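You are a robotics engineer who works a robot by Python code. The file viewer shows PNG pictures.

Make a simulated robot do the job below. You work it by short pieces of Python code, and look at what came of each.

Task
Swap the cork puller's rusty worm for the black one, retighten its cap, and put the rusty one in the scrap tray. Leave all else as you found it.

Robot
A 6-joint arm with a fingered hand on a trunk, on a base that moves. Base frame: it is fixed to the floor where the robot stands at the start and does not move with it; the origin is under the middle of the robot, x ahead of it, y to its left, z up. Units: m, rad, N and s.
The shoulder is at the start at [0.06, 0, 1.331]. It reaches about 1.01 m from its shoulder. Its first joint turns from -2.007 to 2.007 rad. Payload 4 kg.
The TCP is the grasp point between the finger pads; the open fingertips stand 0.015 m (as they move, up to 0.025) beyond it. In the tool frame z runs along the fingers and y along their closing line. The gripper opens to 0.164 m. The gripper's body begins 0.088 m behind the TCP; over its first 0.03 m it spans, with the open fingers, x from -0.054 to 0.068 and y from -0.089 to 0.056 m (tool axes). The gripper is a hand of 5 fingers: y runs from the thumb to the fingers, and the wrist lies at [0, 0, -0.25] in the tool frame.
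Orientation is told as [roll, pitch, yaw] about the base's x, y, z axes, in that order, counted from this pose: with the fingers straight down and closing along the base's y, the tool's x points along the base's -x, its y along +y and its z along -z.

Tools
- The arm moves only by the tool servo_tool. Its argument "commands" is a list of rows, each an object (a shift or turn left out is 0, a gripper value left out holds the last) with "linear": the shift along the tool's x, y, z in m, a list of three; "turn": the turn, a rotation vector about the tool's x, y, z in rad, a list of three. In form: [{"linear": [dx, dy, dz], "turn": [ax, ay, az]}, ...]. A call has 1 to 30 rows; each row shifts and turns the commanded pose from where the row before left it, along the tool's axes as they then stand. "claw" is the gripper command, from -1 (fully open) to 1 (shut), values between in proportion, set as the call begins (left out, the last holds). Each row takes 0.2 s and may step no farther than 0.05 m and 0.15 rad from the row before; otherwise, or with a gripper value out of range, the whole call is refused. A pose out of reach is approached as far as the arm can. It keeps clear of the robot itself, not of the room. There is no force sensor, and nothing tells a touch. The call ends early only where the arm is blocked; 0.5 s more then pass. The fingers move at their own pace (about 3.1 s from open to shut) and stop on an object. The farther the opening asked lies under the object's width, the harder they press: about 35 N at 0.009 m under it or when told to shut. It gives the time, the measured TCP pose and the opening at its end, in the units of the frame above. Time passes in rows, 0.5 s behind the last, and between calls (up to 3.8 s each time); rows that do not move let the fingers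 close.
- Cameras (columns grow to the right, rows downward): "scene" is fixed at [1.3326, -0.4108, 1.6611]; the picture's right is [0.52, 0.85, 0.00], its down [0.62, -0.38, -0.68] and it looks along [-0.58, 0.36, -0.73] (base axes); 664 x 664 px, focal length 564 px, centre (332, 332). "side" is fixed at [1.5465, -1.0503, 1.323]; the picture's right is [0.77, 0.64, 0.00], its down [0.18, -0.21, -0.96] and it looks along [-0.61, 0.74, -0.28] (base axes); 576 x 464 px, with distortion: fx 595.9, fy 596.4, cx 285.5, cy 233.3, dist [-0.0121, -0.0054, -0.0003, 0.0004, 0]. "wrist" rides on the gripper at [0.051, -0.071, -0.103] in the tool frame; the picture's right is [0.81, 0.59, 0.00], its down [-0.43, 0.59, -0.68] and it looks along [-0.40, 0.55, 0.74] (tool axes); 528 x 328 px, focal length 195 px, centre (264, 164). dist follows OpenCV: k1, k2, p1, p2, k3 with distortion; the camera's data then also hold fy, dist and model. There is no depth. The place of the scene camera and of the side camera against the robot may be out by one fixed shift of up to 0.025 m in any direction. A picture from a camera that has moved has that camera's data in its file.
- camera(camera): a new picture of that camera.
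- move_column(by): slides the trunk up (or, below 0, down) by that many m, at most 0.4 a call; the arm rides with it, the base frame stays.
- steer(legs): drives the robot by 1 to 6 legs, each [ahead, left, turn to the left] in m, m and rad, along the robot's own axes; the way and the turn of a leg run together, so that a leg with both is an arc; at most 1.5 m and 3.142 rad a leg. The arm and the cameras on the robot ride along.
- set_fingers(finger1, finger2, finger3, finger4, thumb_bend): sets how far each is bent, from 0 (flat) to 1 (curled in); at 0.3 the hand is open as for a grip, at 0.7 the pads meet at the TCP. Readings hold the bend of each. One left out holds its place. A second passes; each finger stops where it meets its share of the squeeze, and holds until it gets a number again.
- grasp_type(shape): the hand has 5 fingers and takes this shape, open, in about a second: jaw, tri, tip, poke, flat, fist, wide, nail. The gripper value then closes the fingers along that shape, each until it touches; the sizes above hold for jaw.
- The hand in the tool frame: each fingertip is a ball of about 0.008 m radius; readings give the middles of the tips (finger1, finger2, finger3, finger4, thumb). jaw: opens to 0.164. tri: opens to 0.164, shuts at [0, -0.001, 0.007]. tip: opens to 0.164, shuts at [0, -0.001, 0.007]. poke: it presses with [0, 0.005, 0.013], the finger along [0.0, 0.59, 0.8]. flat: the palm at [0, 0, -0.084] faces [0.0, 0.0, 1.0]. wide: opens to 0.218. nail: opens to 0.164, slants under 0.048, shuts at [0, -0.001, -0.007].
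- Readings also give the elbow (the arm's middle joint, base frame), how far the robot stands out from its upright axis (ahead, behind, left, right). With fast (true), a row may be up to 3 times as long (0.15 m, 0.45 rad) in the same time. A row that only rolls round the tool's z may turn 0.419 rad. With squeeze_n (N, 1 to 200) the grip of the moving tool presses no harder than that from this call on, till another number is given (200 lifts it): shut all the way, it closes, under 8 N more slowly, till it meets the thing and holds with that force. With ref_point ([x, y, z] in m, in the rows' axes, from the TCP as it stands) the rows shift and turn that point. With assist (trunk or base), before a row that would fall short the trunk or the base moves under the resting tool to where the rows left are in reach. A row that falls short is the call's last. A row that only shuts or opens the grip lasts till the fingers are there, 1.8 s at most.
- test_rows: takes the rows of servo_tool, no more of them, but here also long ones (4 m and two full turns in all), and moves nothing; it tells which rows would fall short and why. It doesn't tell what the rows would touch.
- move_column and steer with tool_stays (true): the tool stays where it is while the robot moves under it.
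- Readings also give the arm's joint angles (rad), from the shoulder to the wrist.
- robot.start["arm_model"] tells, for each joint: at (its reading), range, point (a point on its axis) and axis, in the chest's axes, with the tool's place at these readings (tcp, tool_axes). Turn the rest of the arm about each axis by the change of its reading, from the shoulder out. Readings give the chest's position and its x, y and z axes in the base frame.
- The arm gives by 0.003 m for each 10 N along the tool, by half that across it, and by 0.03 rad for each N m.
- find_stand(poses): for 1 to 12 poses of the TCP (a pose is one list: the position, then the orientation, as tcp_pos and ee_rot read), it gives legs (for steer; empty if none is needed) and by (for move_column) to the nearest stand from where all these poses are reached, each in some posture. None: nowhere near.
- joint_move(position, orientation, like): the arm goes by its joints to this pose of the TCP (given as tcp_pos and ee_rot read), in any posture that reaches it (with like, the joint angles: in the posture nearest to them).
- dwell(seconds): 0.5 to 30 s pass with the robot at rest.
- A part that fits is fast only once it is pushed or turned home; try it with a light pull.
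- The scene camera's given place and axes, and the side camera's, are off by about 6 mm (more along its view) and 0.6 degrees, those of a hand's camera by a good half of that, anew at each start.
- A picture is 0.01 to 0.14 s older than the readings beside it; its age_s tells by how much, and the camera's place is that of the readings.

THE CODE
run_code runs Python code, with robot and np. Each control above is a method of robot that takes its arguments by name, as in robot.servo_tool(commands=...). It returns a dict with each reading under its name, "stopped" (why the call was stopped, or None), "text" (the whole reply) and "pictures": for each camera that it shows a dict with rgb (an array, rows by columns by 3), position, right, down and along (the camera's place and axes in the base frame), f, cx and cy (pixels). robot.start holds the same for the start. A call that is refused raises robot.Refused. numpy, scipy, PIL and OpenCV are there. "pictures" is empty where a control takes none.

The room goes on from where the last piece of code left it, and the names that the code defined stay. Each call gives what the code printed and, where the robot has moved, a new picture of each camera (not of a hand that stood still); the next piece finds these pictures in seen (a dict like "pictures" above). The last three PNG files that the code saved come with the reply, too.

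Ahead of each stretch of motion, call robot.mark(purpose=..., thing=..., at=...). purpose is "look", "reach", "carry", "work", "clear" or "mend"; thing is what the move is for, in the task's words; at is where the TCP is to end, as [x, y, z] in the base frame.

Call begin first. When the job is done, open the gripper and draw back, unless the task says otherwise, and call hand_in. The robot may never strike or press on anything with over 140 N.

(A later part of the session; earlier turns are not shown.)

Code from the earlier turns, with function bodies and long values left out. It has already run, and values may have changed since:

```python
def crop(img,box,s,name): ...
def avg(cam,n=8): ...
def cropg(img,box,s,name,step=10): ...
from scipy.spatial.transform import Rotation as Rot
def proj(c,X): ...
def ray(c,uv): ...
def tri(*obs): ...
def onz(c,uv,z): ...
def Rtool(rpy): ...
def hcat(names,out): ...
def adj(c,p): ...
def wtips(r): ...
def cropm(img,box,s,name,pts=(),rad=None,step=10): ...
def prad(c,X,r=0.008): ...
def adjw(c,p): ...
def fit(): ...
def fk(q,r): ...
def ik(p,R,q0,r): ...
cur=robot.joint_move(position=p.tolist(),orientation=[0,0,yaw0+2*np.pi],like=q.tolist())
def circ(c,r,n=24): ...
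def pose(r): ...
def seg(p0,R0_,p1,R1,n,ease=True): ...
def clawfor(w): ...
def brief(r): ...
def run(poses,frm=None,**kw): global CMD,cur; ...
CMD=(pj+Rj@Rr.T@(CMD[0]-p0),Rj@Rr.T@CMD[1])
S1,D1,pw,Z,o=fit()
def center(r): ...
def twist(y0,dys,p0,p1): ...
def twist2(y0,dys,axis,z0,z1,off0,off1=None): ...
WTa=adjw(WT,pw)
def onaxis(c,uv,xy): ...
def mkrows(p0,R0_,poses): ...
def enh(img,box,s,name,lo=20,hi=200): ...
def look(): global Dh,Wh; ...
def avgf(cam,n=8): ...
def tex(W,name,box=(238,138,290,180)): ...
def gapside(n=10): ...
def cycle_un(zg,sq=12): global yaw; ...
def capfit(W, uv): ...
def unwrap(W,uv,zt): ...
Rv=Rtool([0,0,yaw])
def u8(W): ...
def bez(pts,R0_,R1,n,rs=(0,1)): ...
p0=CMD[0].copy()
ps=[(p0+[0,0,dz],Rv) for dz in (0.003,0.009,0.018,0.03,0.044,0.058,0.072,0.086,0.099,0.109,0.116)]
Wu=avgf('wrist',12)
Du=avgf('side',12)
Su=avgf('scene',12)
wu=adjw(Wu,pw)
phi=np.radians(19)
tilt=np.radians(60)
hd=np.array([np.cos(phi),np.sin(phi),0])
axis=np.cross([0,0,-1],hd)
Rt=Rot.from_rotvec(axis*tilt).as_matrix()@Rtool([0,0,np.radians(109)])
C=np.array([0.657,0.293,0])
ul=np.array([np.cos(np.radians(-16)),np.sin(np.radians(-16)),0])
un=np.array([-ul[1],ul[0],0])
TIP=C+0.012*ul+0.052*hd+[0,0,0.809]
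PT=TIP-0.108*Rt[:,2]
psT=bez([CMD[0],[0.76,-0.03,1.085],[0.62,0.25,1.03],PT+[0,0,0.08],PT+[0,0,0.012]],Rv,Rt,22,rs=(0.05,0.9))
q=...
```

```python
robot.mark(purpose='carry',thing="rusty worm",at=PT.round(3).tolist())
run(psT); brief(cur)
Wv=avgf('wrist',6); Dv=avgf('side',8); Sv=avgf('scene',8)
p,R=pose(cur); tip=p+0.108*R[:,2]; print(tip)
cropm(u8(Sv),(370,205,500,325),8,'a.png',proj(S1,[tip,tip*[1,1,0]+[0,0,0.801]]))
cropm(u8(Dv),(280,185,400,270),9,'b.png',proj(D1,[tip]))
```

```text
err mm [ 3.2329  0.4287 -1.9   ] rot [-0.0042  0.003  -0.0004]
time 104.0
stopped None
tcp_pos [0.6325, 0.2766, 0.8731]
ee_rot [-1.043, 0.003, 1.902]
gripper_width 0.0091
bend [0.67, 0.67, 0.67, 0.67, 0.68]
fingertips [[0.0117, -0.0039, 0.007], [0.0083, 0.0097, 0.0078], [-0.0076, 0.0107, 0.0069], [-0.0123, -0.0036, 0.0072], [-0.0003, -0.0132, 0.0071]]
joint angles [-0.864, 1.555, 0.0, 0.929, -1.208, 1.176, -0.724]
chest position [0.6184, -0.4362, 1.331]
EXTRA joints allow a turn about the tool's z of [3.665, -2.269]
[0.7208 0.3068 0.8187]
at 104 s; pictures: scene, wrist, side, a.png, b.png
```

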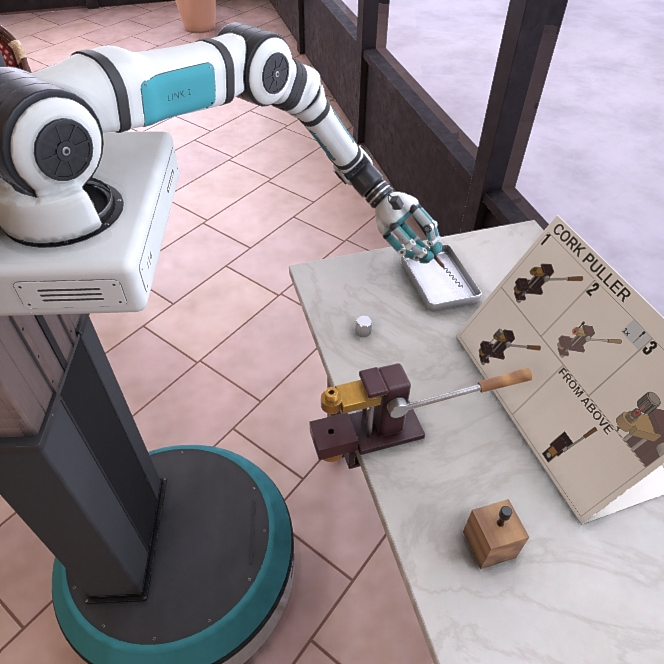

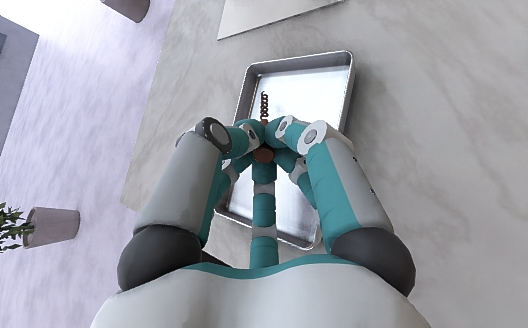

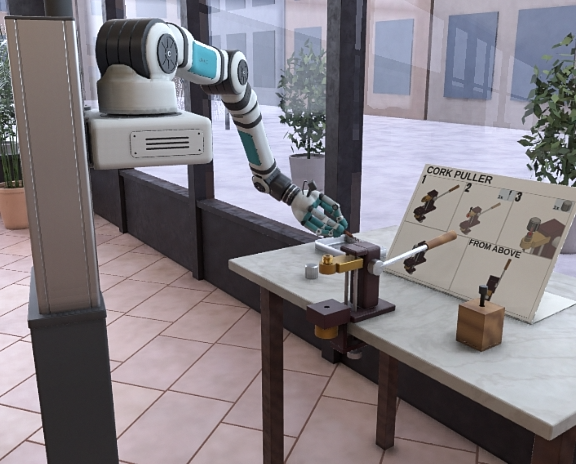

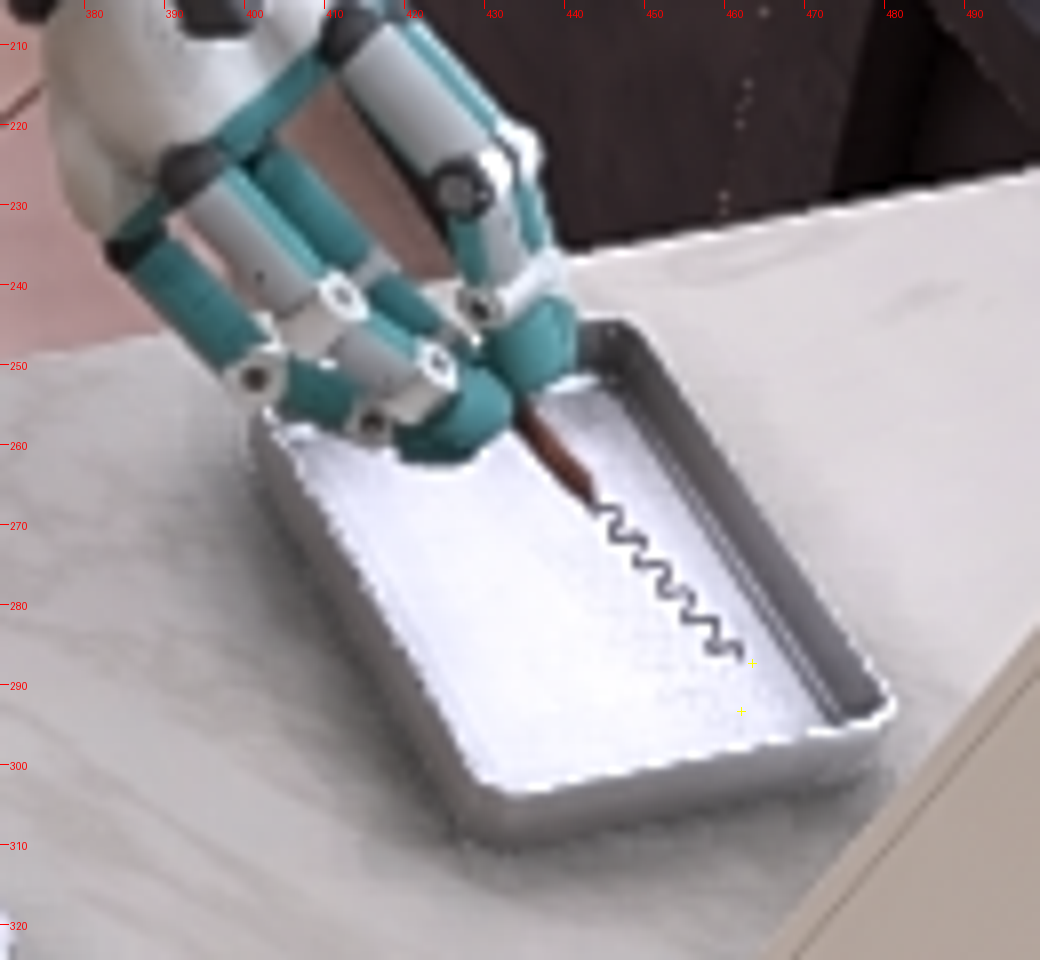

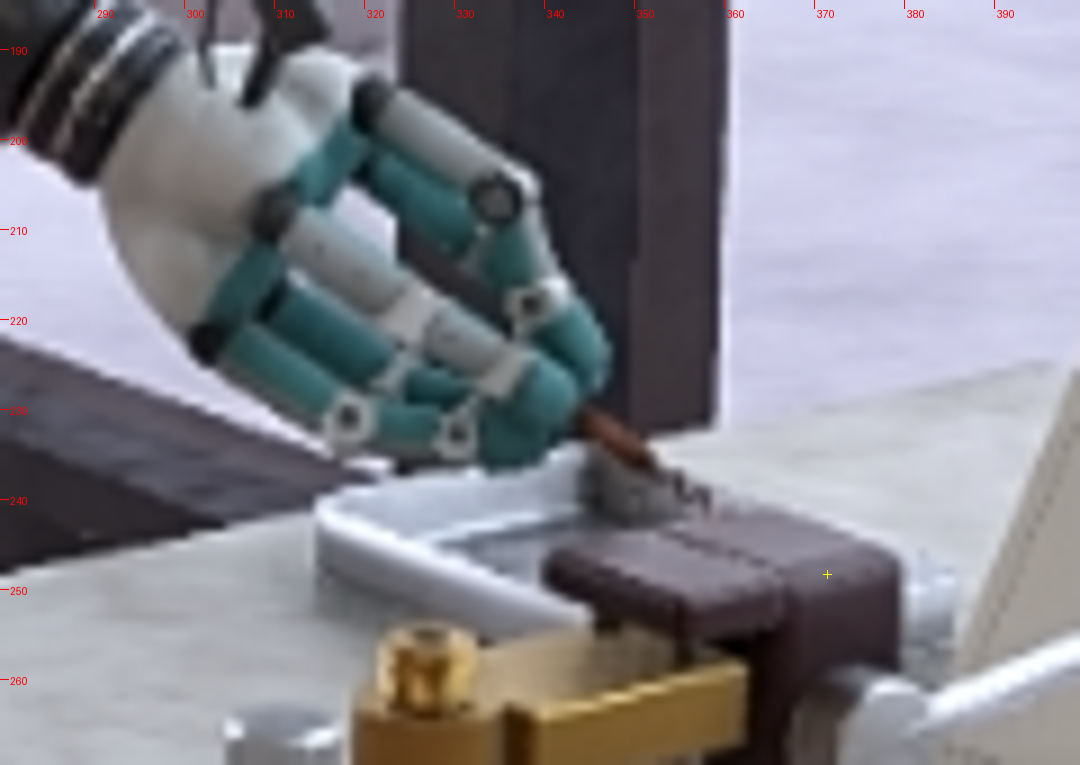

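```python
p0=CMD[0].copy()
run([(p0+[0,-0.001,-0.006],Rt),(p0+[0,-0.002,-0.0105],Rt),(p0+[0,-0.002,-0.013],Rt)]); print(cur['tcp_pos'])
robot.mark(purpose='clear',thing="rusty worm",at=(CMD[0]-0.03*Rt[:,2]+[0,0,0.02]).round(3).tolist())
p0=CMD[0].copy()
run([CMD,CMD],claw=clawfor(0.020))
run([CMD,CMD,(p0-0.005*hd,Rt),(p0-0.014*hd+[0,0,0.006],Rt),(p0-0.024*hd+[0,0,0.022],Rt)],claw=clawfor(0.038)); brief(cur)
Sv=avgf('scene',8)
cropg(u8(Sv),(370,205,500,325),8,'a.png')
```

```text
err mm [ 1.4329  1.3287 -2.8   ] rot [-0.0042  0.003  -0.0014]
[0.6307, 0.2755, 0.8592]
err mm [ 1.3329  1.4287 -2.7   ] rot [-0.0042  0.003  -0.0004]
err mm [ 2.4254  0.0424 -2.1   ] rot [-0.0042  0.003  -0.0004]
time 108.3
stopped None
tcp_pos [0.609, 0.2664, 0.8819]
ee_rot [-1.043, 0.003, 1.902]
gripper_width 0.0372
bend [0.61, 0.61, 0.61, 0.61, 0.61]
fingertips [[0.0264, -0.0089, 0.0072], [0.016, 0.0219, 0.0074], [-0.0165, 0.0226, 0.0069], [-0.0255, -0.0086, 0.0074], [0.0002, -0.0281, 0.0057]]
joint angles [-0.904, 1.527, 0.0, 0.962, -1.183, 1.196, -0.709]
chest position [0.6182, -0.4363, 1.331]
EXTRA joints allow a turn about the tool's z of [3.665, -2.269]
at 108 s; pictures: scene, wrist, side, a.png
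```

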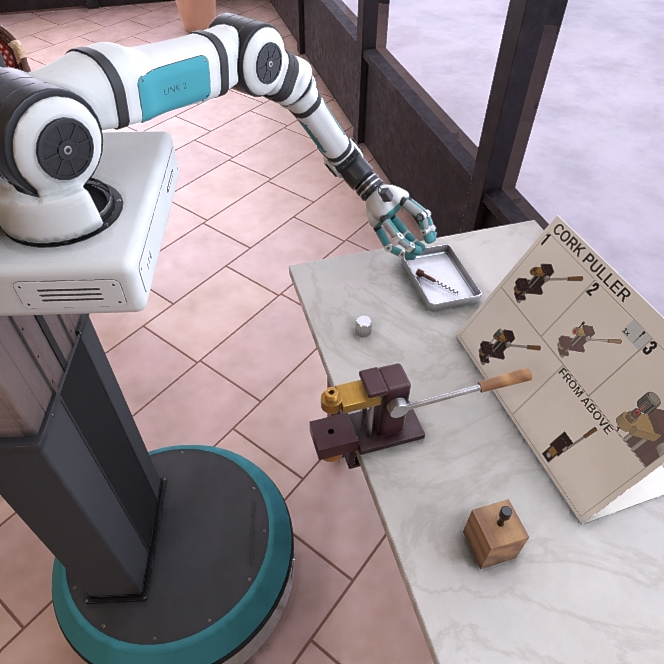

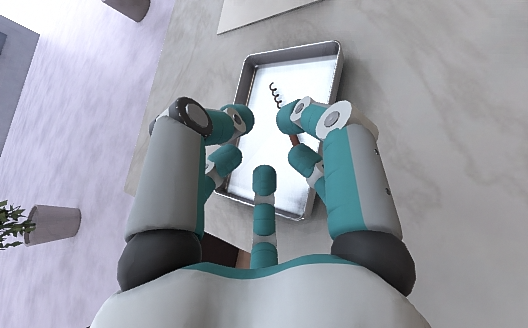

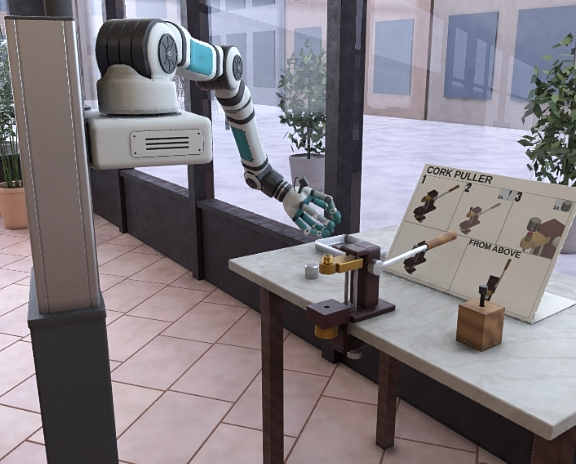

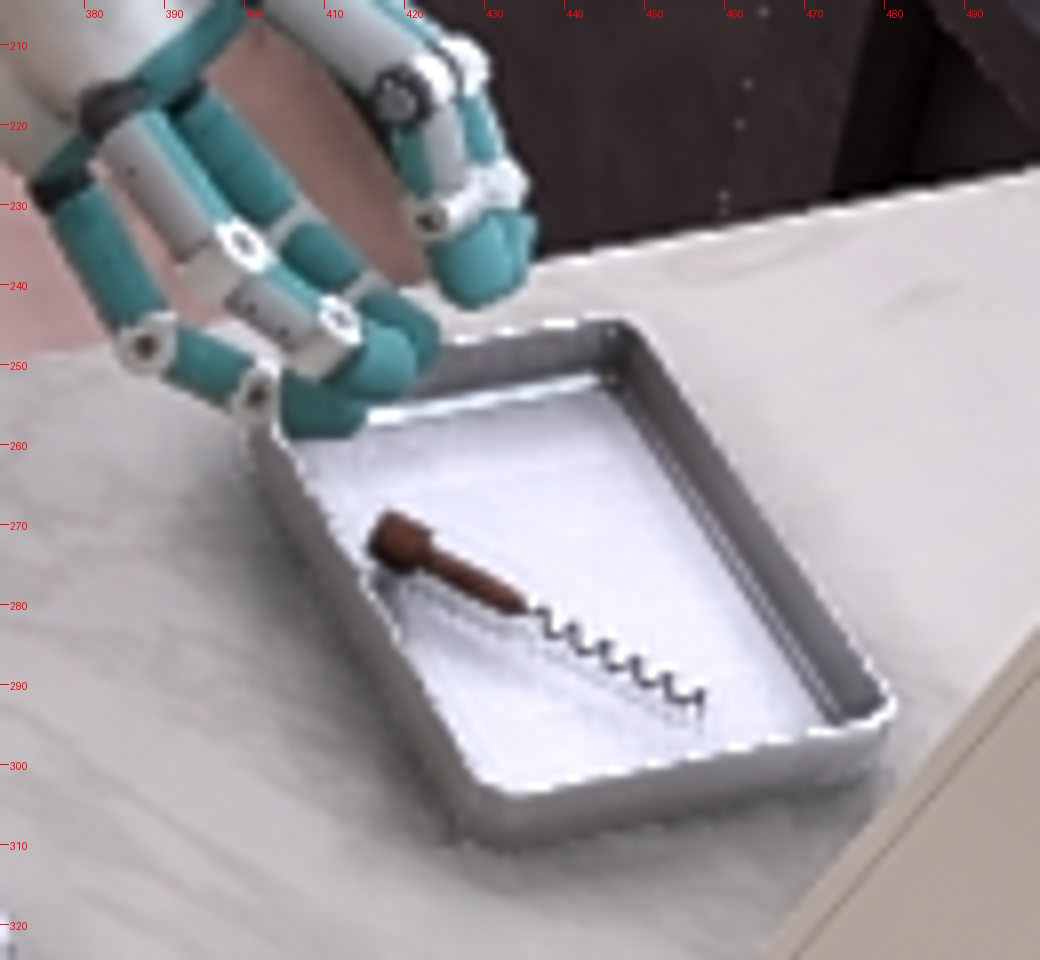

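```python
Rb=Rtool([0,0,1.8])
BW=np.array([1.165,-0.0208])
robot.mark(purpose='reach',thing="black worm",at=[1.165,-0.0208,0.912])
ps=bez([CMD[0],[0.60,0.24,1.02],[0.72,0.0,1.08],[1.165,-0.0208,1.07],[1.165,-0.0208,1.03],[1.165,-0.0208,0.942]],Rt,Rb,24,rs=(0.03,0.6))
q=np.array(cur['joint angles'])
for p,R in ps[::2]:
    q,c=ik(p,R,q,cur); print(p,q.round(2),round(c,7))
rows=mkrows(*CMD,ps); print(max(np.linalg.norm(r['linear']) for r in rows),max(np.linalg.norm(r['turn']) for r in rows))
tr=robot.test_rows(commands=rows)['text']; print(tr)
assert 'every row is in reach' in tr
run(ps,claw=clawfor(0.034)); brief(cur)
Wk=avgf('wrist',8); Dk=avgf('side',8); Sk=avgf('scene',8)
w=adjw(Wk,pw); H=np.r_[BW,0.9106]; t=wtips(cur)
cropm(u8(Wk),(225,85,305,185),9,'a.png',proj(w,np.vstack([circ(H,0.008,12),[H-[0,0,0.039]]])))
cropm(u8(Dk),(455,250,515,320),10,'c1.png',proj(D1,t),prad(D1,t,0.009))
cropm(u8(Sk),(470,470,545,545),9,'c2.png',proj(S1,t),prad(S1,t,0.009)); hcat(['c1.png','c2.png'],'b.png')
```

```text
[0.6064 0.2643 0.8928] [-0.91  1.49  0.    1.   -1.19  1.2  -0.7 ] 0.0
[0.6098 0.2509 0.9234] [-0.9   1.35  0.    1.19 -1.17  1.14 -0.67] 0.0
[0.6283 0.2197 0.9617] [-0.86  1.13  0.    1.47 -1.14  1.   -0.65] 0.0
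[0.669  0.1753 0.9964] [-0.76  0.89  0.    1.75 -1.1   0.81 -0.7 ] 0.0
[0.7308 0.1275 1.0225] [-0.57  0.68  0.    1.97 -1.    0.6  -0.9 ] 0.0
[0.8078 0.083  1.0397] [-0.3   0.56  0.    2.06 -0.62  0.45 -1.48] 0.0
[0.8928 0.0455 1.0482] [-0.01  0.56  0.    1.98 -0.09  0.55 -2.22] 0.0
[0.9786 0.0166 1.0486] [ 0.19  0.63  0.    1.84  0.01  0.67 -2.5 ] 0.0
[ 1.0581 -0.0037  1.0403] [ 0.32  0.73  0.    1.69  0.01  0.72 -2.63] 0.0
[ 1.1237 -0.0159  1.0207] [ 0.41  0.86  0.    1.51  0.    0.77 -2.72] 0.0
[ 1.1601 -0.0204  0.9842] [ 0.45  0.99  0.    1.37  0.    0.79 -2.76] 0.0
[ 1.165  -0.0208  0.9511] [ 0.45  1.07  0.    1.32  0.    0.76 -2.76] 0.0
0.04666640723196933 0.11171173861998568
every row is in reach
fingertips at the last pose, as now bent (base frame): [[1.18, -0.046, 0.933], [1.148, -0.043, 0.933], [1.141, -0.012, 0.933], [1.168, 0.004, 0.933], [1.192, -0.016, 0.934]]
err mm [ 0.5 -0.9 -1.9] rot [-0.0011  0.0049 -0.006 ]
time 114.1
stopped None
tcp_pos [1.1655, -0.0217, 0.9401]
ee_rot [0.005, 0.0, 1.794]
gripper_width 0.0347
bend [0.62, 0.62, 0.62, 0.62, 0.62]
fingertips [[0.023, -0.0081, 0.0076], [0.0151, 0.0201, 0.0061], [-0.0147, 0.0196, 0.0053], [-0.024, -0.0075, 0.0054], [-0.0004, -0.0246, 0.0065]]
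joint angles [0.45, 1.079, 0.0, 1.323, 0.003, 0.742, -2.752]
chest position [0.6227, -0.437, 1.3322]
EXTRA joints allow a turn about the tool's z of [5.76, -0.175]
at 114 s; pictures: scene, wrist, side, a.png, b.png
```

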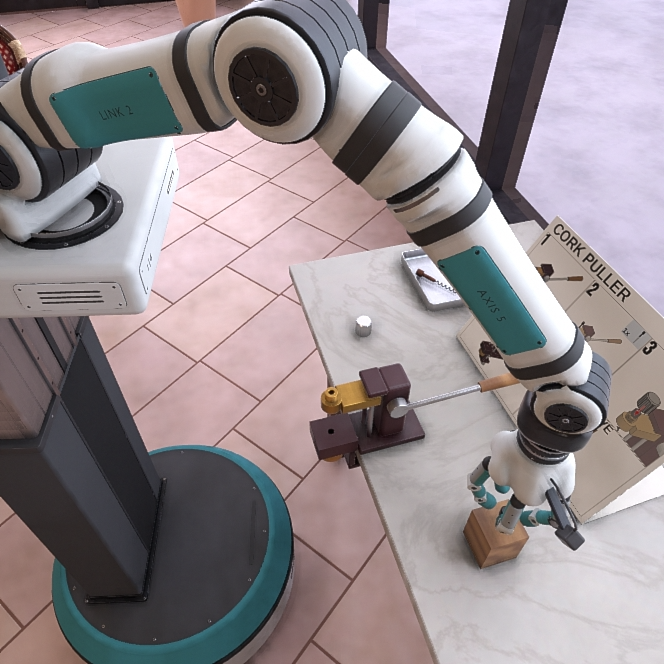

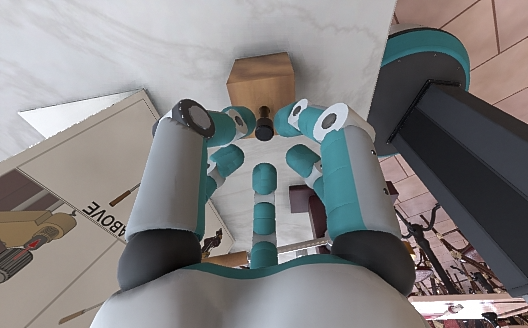

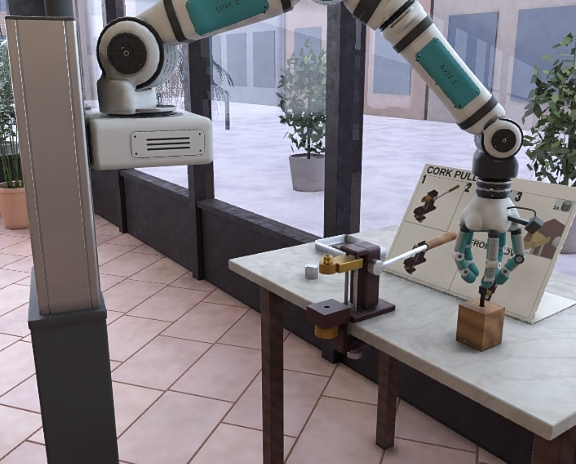

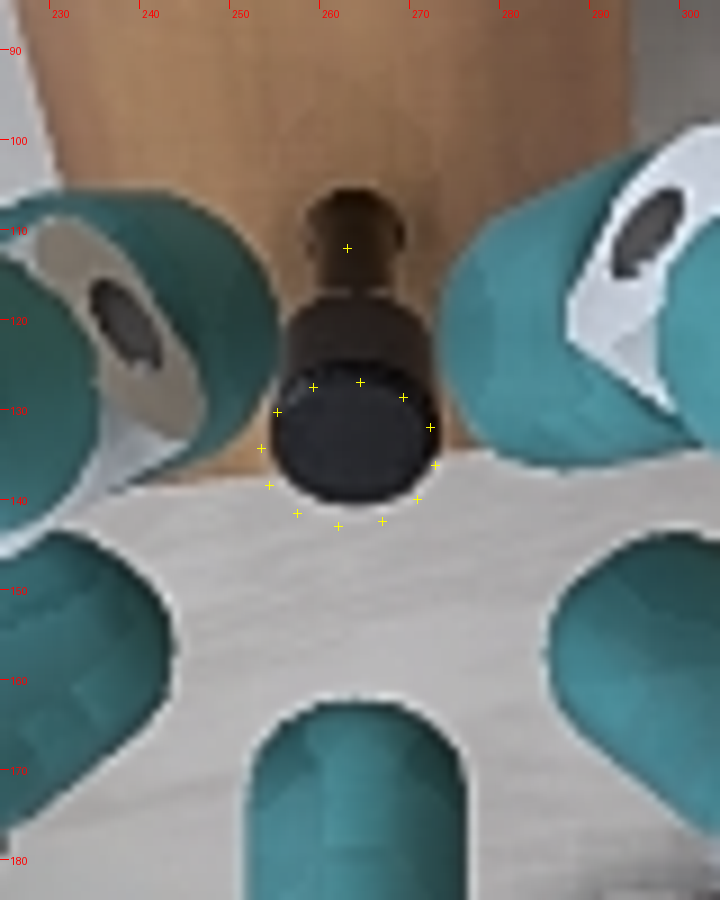

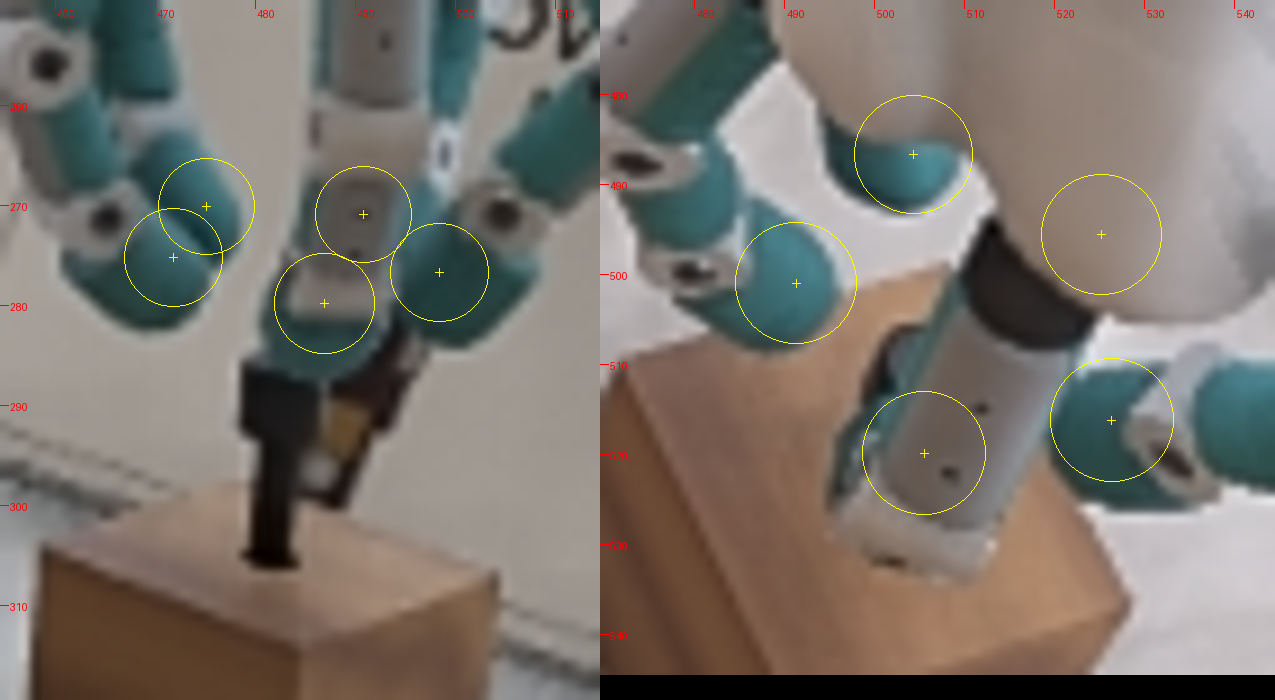

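```python
def tool_at(uv,zt):
    d=ray(WTa,uv); return WTa['position']+d*(zt-WTa['position'][2])/d[2]
a=tool_at((263.9,135.7),0.0246); b=tool_at((264,132.8),0.0264); print(a,b,tool_at((263.7,155.3),0.001))
d=b-a*0.5; d[2]=0.0264-0.0009
tg=CMD[0]+Rb@d; print(tg)
run(seg(*CMD,tg,Rb,4),claw=clawfor(0.028)); print(cur['tcp_pos'])
run([CMD],claw=1,squeeze_n=8); brief(cur); center(cur)
Wq2=avgf('wrist',8); Dq2=avgf('side',8)
cropg(u8(Wq2),(225,75,305,180),8,'c1.png'); cropg(u8(Dq2),(455,260,515,330),10,'c2.png'); hcat(['c1.png','c2.png'],'b.png')
```

```text
[-0.0001 -0.0001  0.0246] [ 0.0009 -0.0013  0.0264] [-0.0006  0.0001  0.001 ]
[ 1.1664 -0.0214  0.9165]
err mm [ 0.354  -0.5836 -3.7   ] rot [-0.0011  0.0049 -0.006 ]
[1.1668, -0.022, 0.9128]
err mm [ 0.154  -0.5836 -3.8   ] rot [-0.0011  0.0049 -0.006 ]
time 116.6
stopped None
tcp_pos [1.1666, -0.022, 0.9127]
ee_rot [0.005, 0.0, 1.794]
gripper_width 0.0145
bend [0.68, 0.68, 0.67, 0.67, 0.66]
fingertips [[0.0123, -0.004, 0.0065], [0.0082, 0.0102, 0.0063], [-0.0073, 0.0102, 0.0062], [-0.0142, -0.0051, 0.0063], [0.0009, -0.0136, 0.0062]]
joint angles [0.452, 1.134, 0.0, 1.293, 0.003, 0.717, -2.754]
chest position [0.6229, -0.437, 1.3322]
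EXTRA joints allow a turn about the tool's z of [5.76, -0.175]
centre tool [-0.0007 -0.0007  0.0135] res [-0.      0.0006 -0.0008  0.0007 -0.0004] world [ 1.1671 -0.0212  0.9064]
at 117 s; pictures: scene, wrist, side, b.png
```

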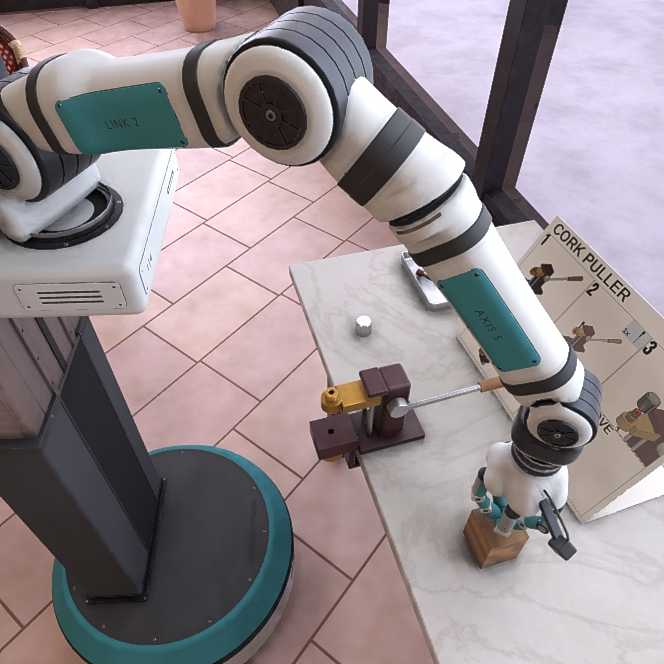

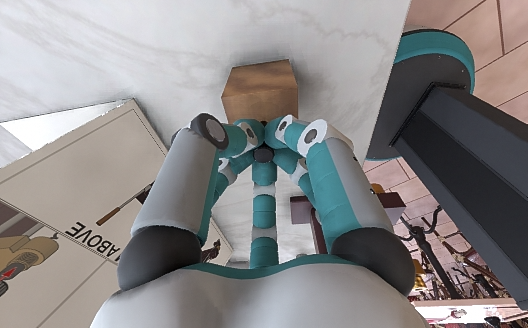

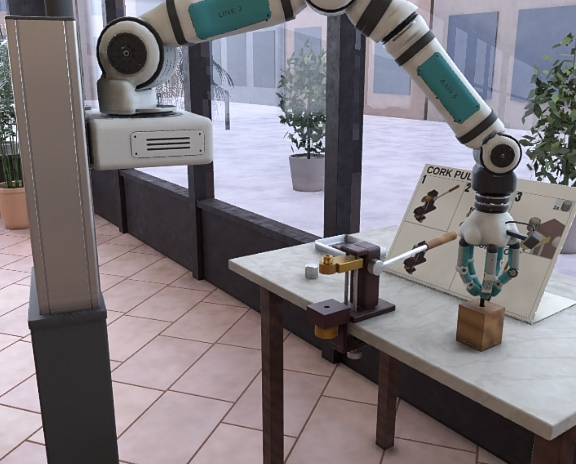

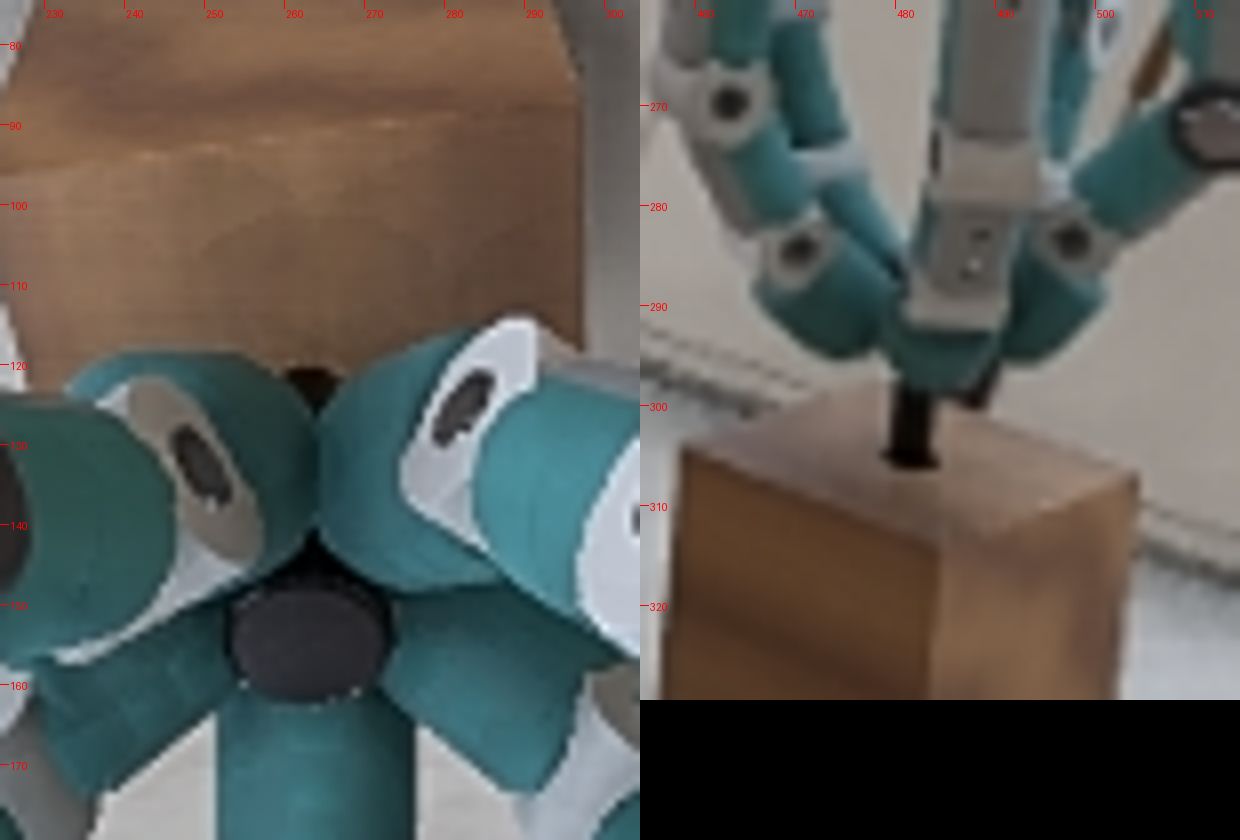

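```python
robot.mark(purpose='carry',thing="black worm",at=[0.8883,-0.1324,0.958])
p0=CMD[0].copy()
ps=[(p0+[0,0,dz],Rb) for dz in (0.003,0.009,0.018,0.03,0.044,0.059,0.074,0.089)]
HOV=np.array([0.8878,-0.1322,1.0743])
ps+=bez([ps[-1][0],p0+[0,0,0.16],[1.05,-0.07,1.10],[0.90,-0.128,1.10],HOV],Rb,Rv,14)
rows=mkrows(*CMD,ps); print(max(np.linalg.norm(r['linear']) for r in rows))
run(ps); brief(cur); center(cur)
Wn=avgf('wrist',12); Dn=avgf('side',12); Sn=avgf('scene',12); rn=cur
cropg(u8(Wu),(240,65,290,130),11,'c1.png'); cropg(u8(Wn),(240,65,290,130),11,'c2.png'); hcat(['c1.png','c2.png'],'a.png')
enh(u8(Du),(312,195,344,270),13,'c1.png',0,160); enh(u8(Dn),(312,195,344,270),13,'c2.png',0,160); hcat(['c1.png','c2.png'],'b.png')
cropg(u8(Su),(315,345,350,410),14,'c1.png'); cropg(u8(Sn),(315,345,350,410),14,'c2.png'); hcat(['c1.png','c2.png'],'c.png')
```

```text
0.03499096353246078
err mm [ 1.4 -0.3 -3.8] rot [ 0.     -0.0022 -0.008 ]
time 122.0
stopped None
tcp_pos [0.8892, -0.1325, 1.0705]
ee_rot [-0.002, 0.001, 2.037]
gripper_width 0.0144
bend [0.68, 0.68, 0.68, 0.67, 0.66]
fingertips [[0.0123, -0.004, 0.0065], [0.0082, 0.0102, 0.0063], [-0.0073, 0.0102, 0.0062], [-0.0142, -0.0051, 0.0063], [0.0009, -0.0136, 0.0062]]
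joint angles [0.246, 0.257, 0.0, 2.407, 0.002, 0.476, -2.793]
chest position [0.6215, -0.4383, 1.3302]
EXTRA joints allow a turn about the tool's z of [5.76, -0.175]
centre tool [-0.0007 -0.0007  0.0135] res [-0.      0.0006 -0.0008  0.0007 -0.0004] world [ 0.8895 -0.1316  1.0642]
at 122 s; pictures: scene, wrist, side, a.png, b.png, c.png
```

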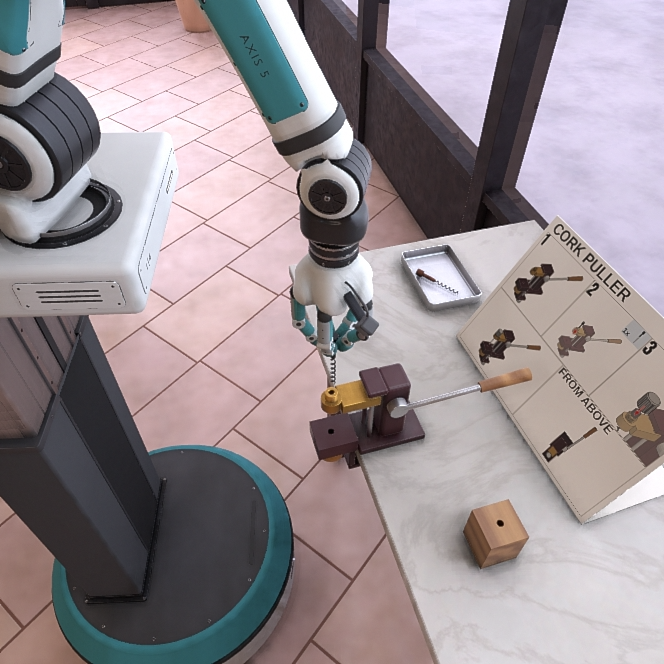

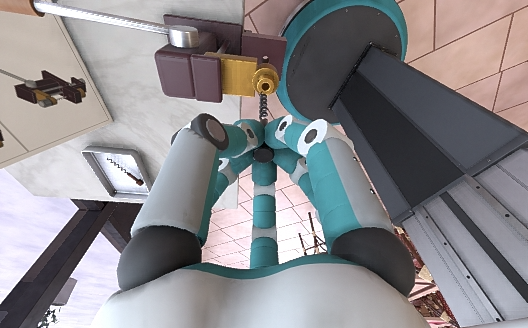

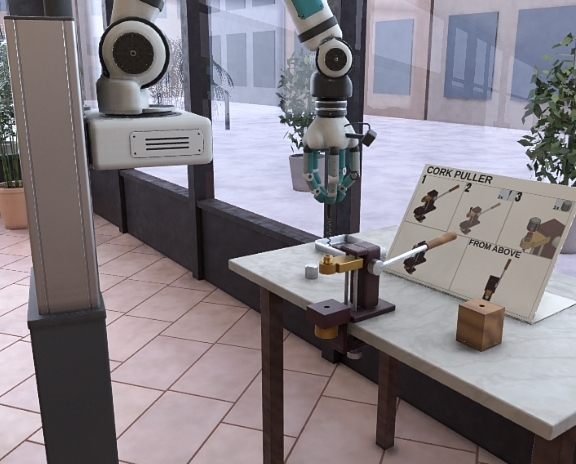

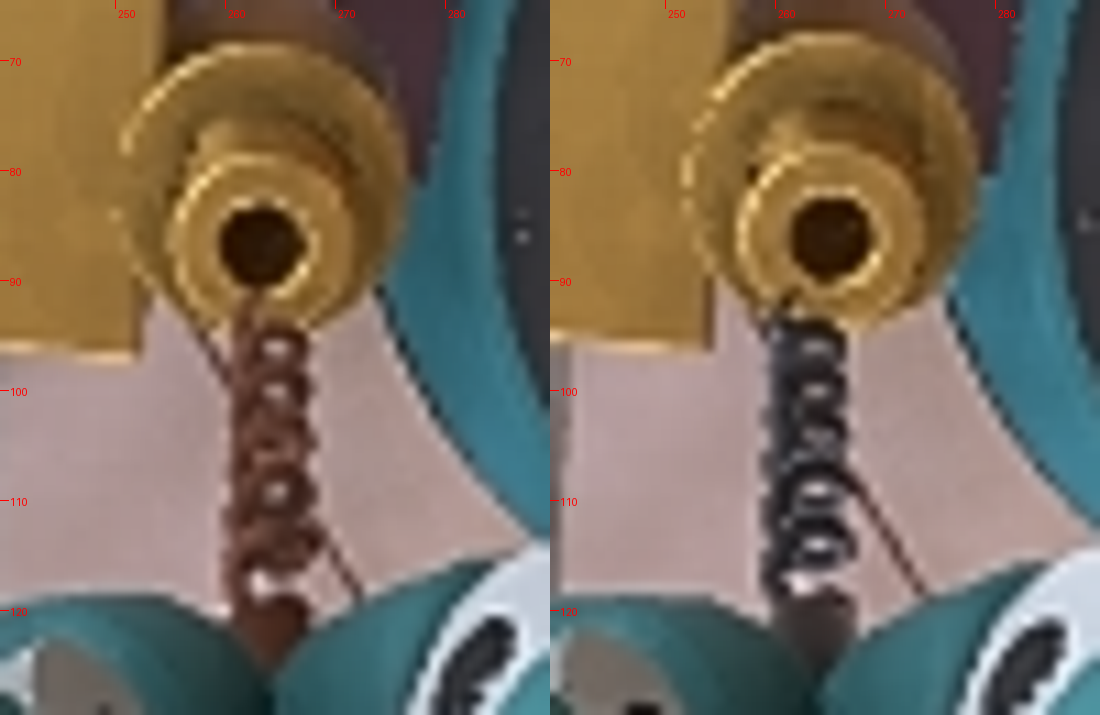

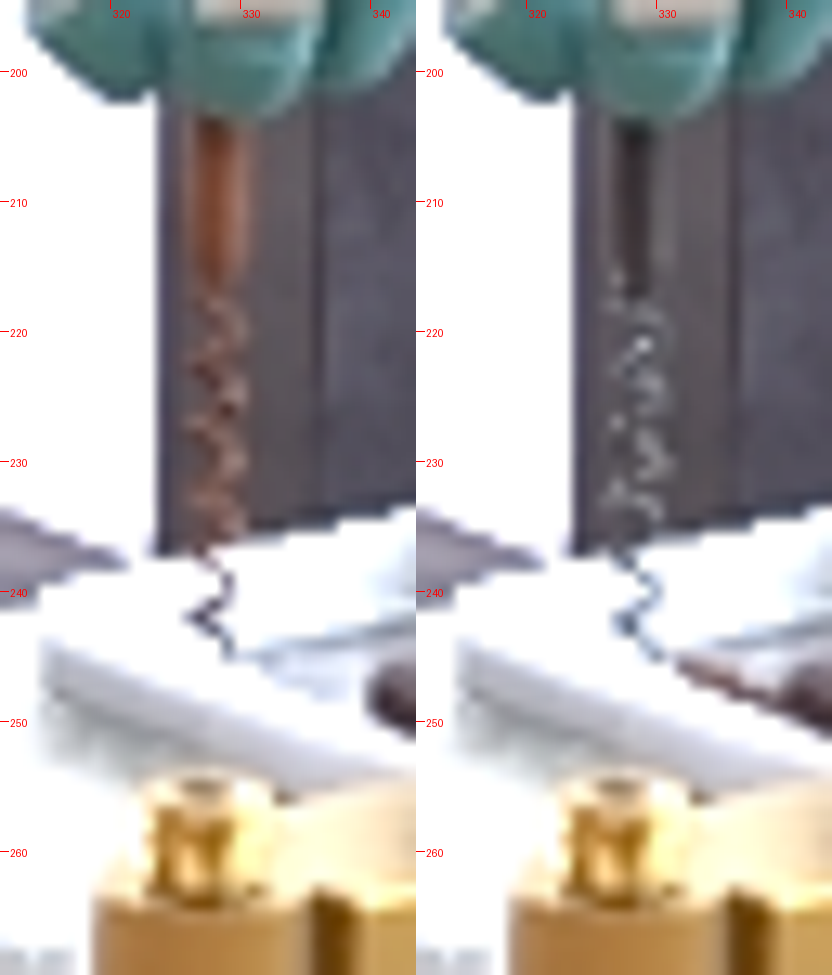

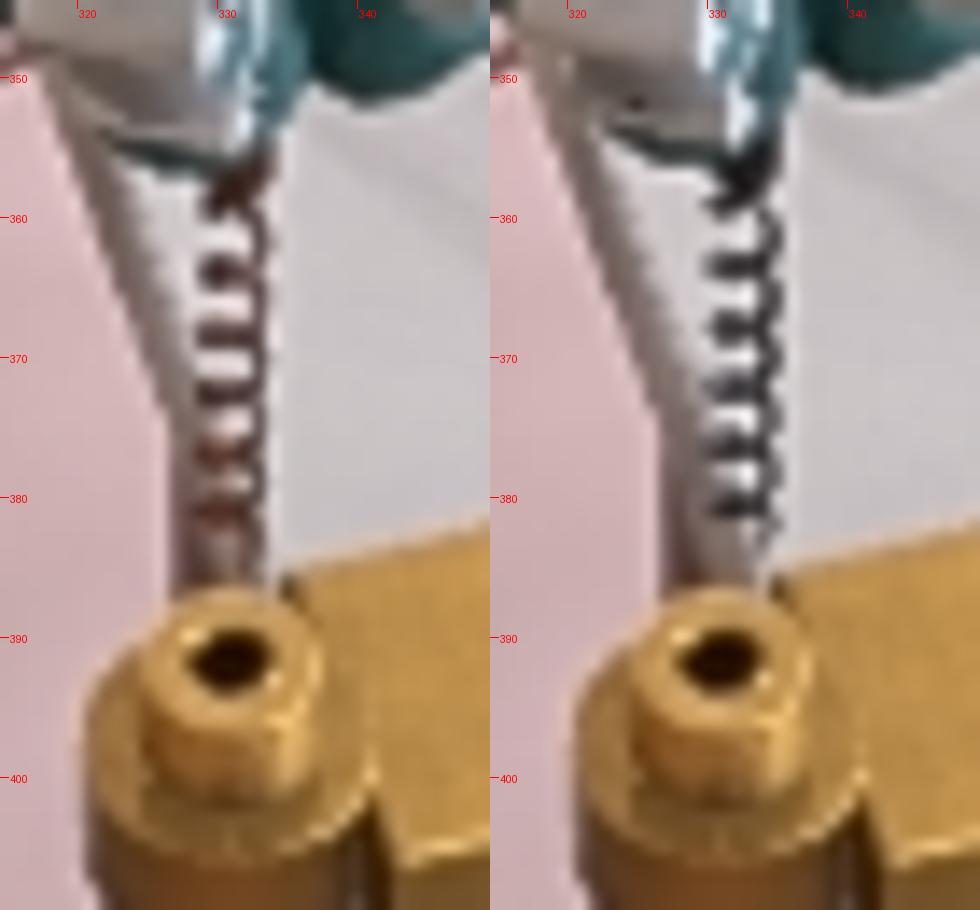

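```python
dv=np.array([0.012,0.012,-1]); dv/=np.linalg.norm(dv)
Rc=Rot.from_rotvec(np.cross(dv,[0,0,-1])).as_matrix()
Ri=Rc@Rv
tipc=CMD[0]+0.108*Rv[:,2]+[-0.0012,-0.00235,-0.015]
run(seg(*CMD,tipc-0.108*Ri[:,2],Ri,3)); print(cur['tcp_pos'],CMD[0])
Wn=avgf('wrist',12); Dn=avgf('side',12); Sn=avgf('scene',12); rn=cur
cropg(u8(Wn),(240,70,290,135),13,'a.png')
enh(u8(Dn),(312,200,344,270),14,'c1.png',0,255); cropg(u8(Sn),(315,350,350,410),16,'c2.png'); hcat(['c1.png','c2.png'],'b.png')
print(proj(S1,[[0.8876,-0.1327,z] for z in (0.942,0.96,1.0)]),proj(D1,[[0.8876,-0.1327,z] for z in (0.942,0.96,1.03)]))
```

```text
err mm [ 1.3042  0.3542 -2.2845] rot [-0.0051 -0.0028 -0.005 ]
[0.8892, -0.1329, 1.057] [ 0.8879 -0.1333  1.0593]
[[330.8283 392.1655]
 [330.8938 385.0327]
 [331.047  368.3653]] [[327.1892 255.3341]
 [327.3355 246.6814]
 [327.9153 212.3374]]
at 123 s; pictures: scene, wrist, side, a.png, b.png
```

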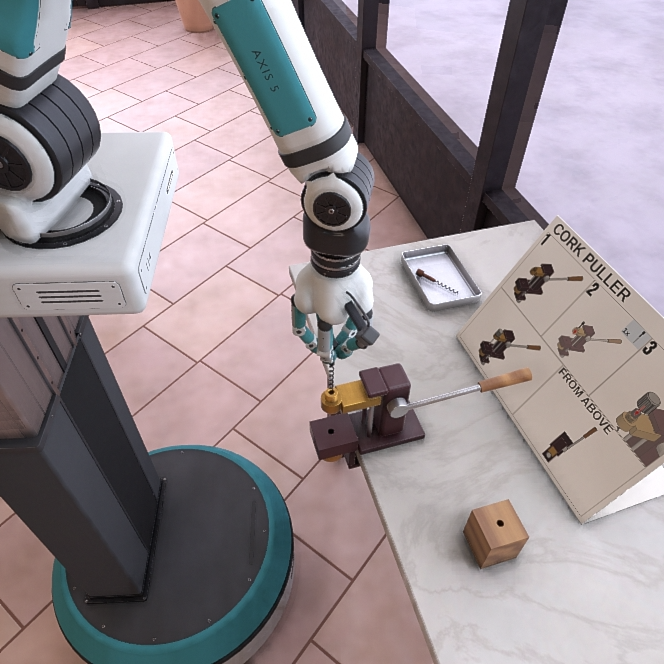

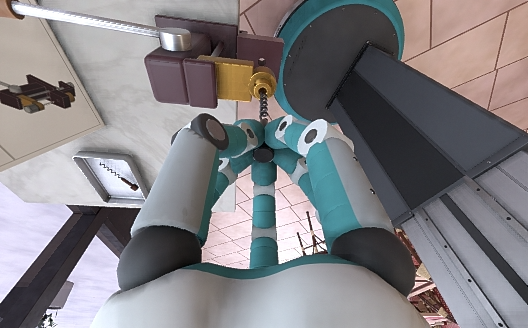

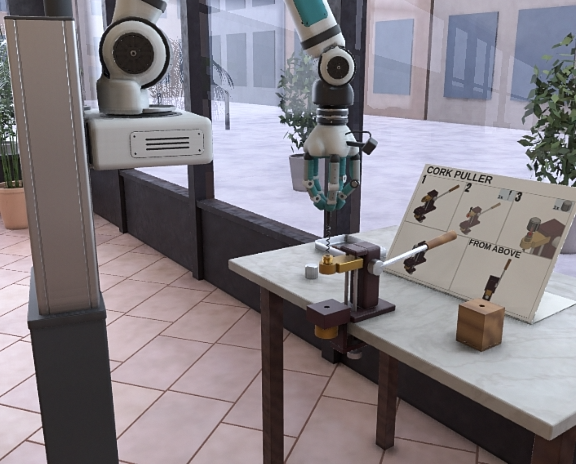

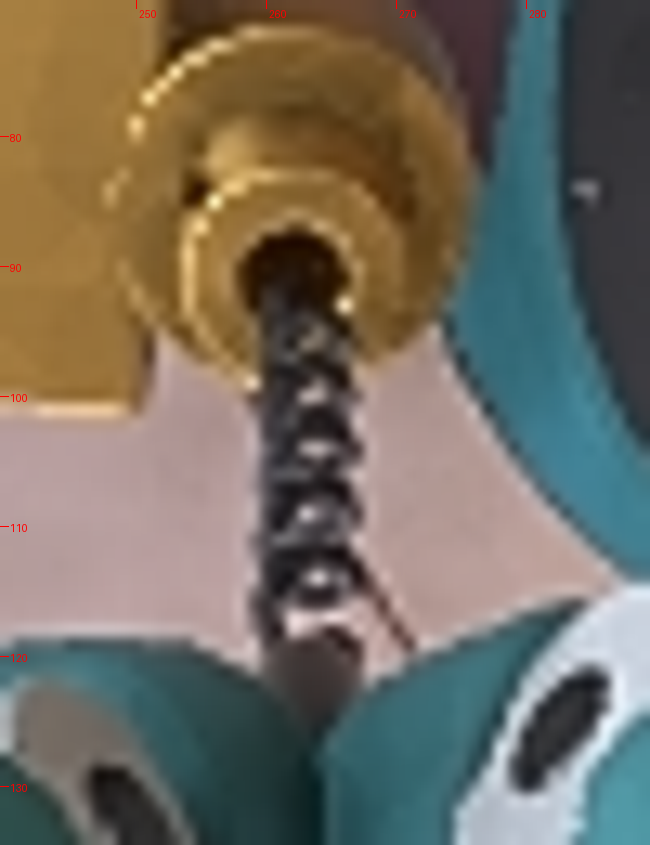

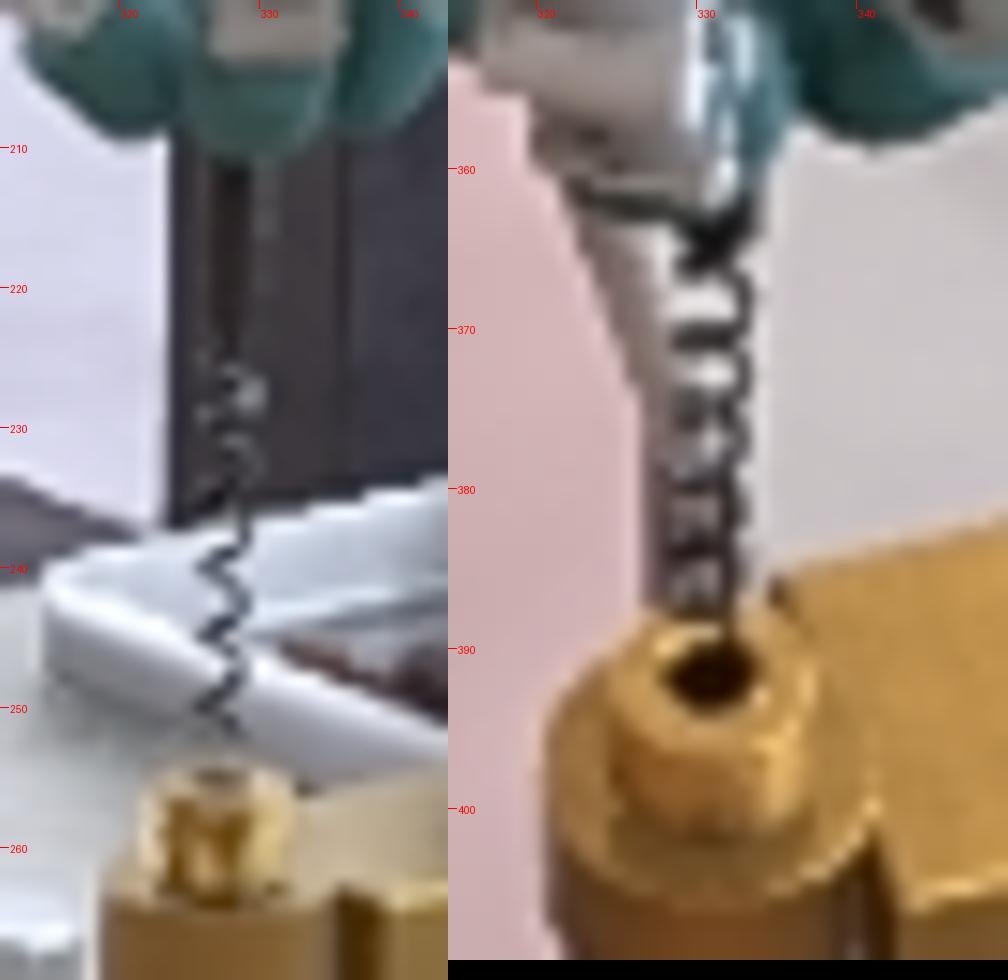

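```python
p0=CMD[0]+[-0.0008,0.0010,0]
run([(p0+[0,0,dz],Ri) for dz in (-0.001,-0.004,-0.008,-0.013,-0.019)]); print(cur['tcp_pos'],CMD[0]); center(cur)
Wn=avgf('wrist',8); Dn=avgf('side',10); Sn=avgf('scene',10); rn=cur
cropg(u8(Wn),(240,70,290,170),10,'a.png')
enh(u8(Dn),(312,205,344,280),13,'c1.png',0,255); cropg(u8(Sn),(315,355,350,415),16,'c2.png'); hcat(['c1.png','c2.png'],'b.png')
```

```text
err mm [ 0.4042  0.1542 -1.3845] rot [-0.0051 -0.0028 -0.005 ]
[0.8875, -0.1321, 1.0389] [ 0.8871 -0.1323  1.0403]
centre tool [-0.0005 -0.0006  0.0134] res [-0.0001  0.0005 -0.0006  0.0005 -0.0003] world [ 0.8877 -0.1315  1.0327]
at 125 s; pictures: scene, wrist, side, a.png, b.png
```

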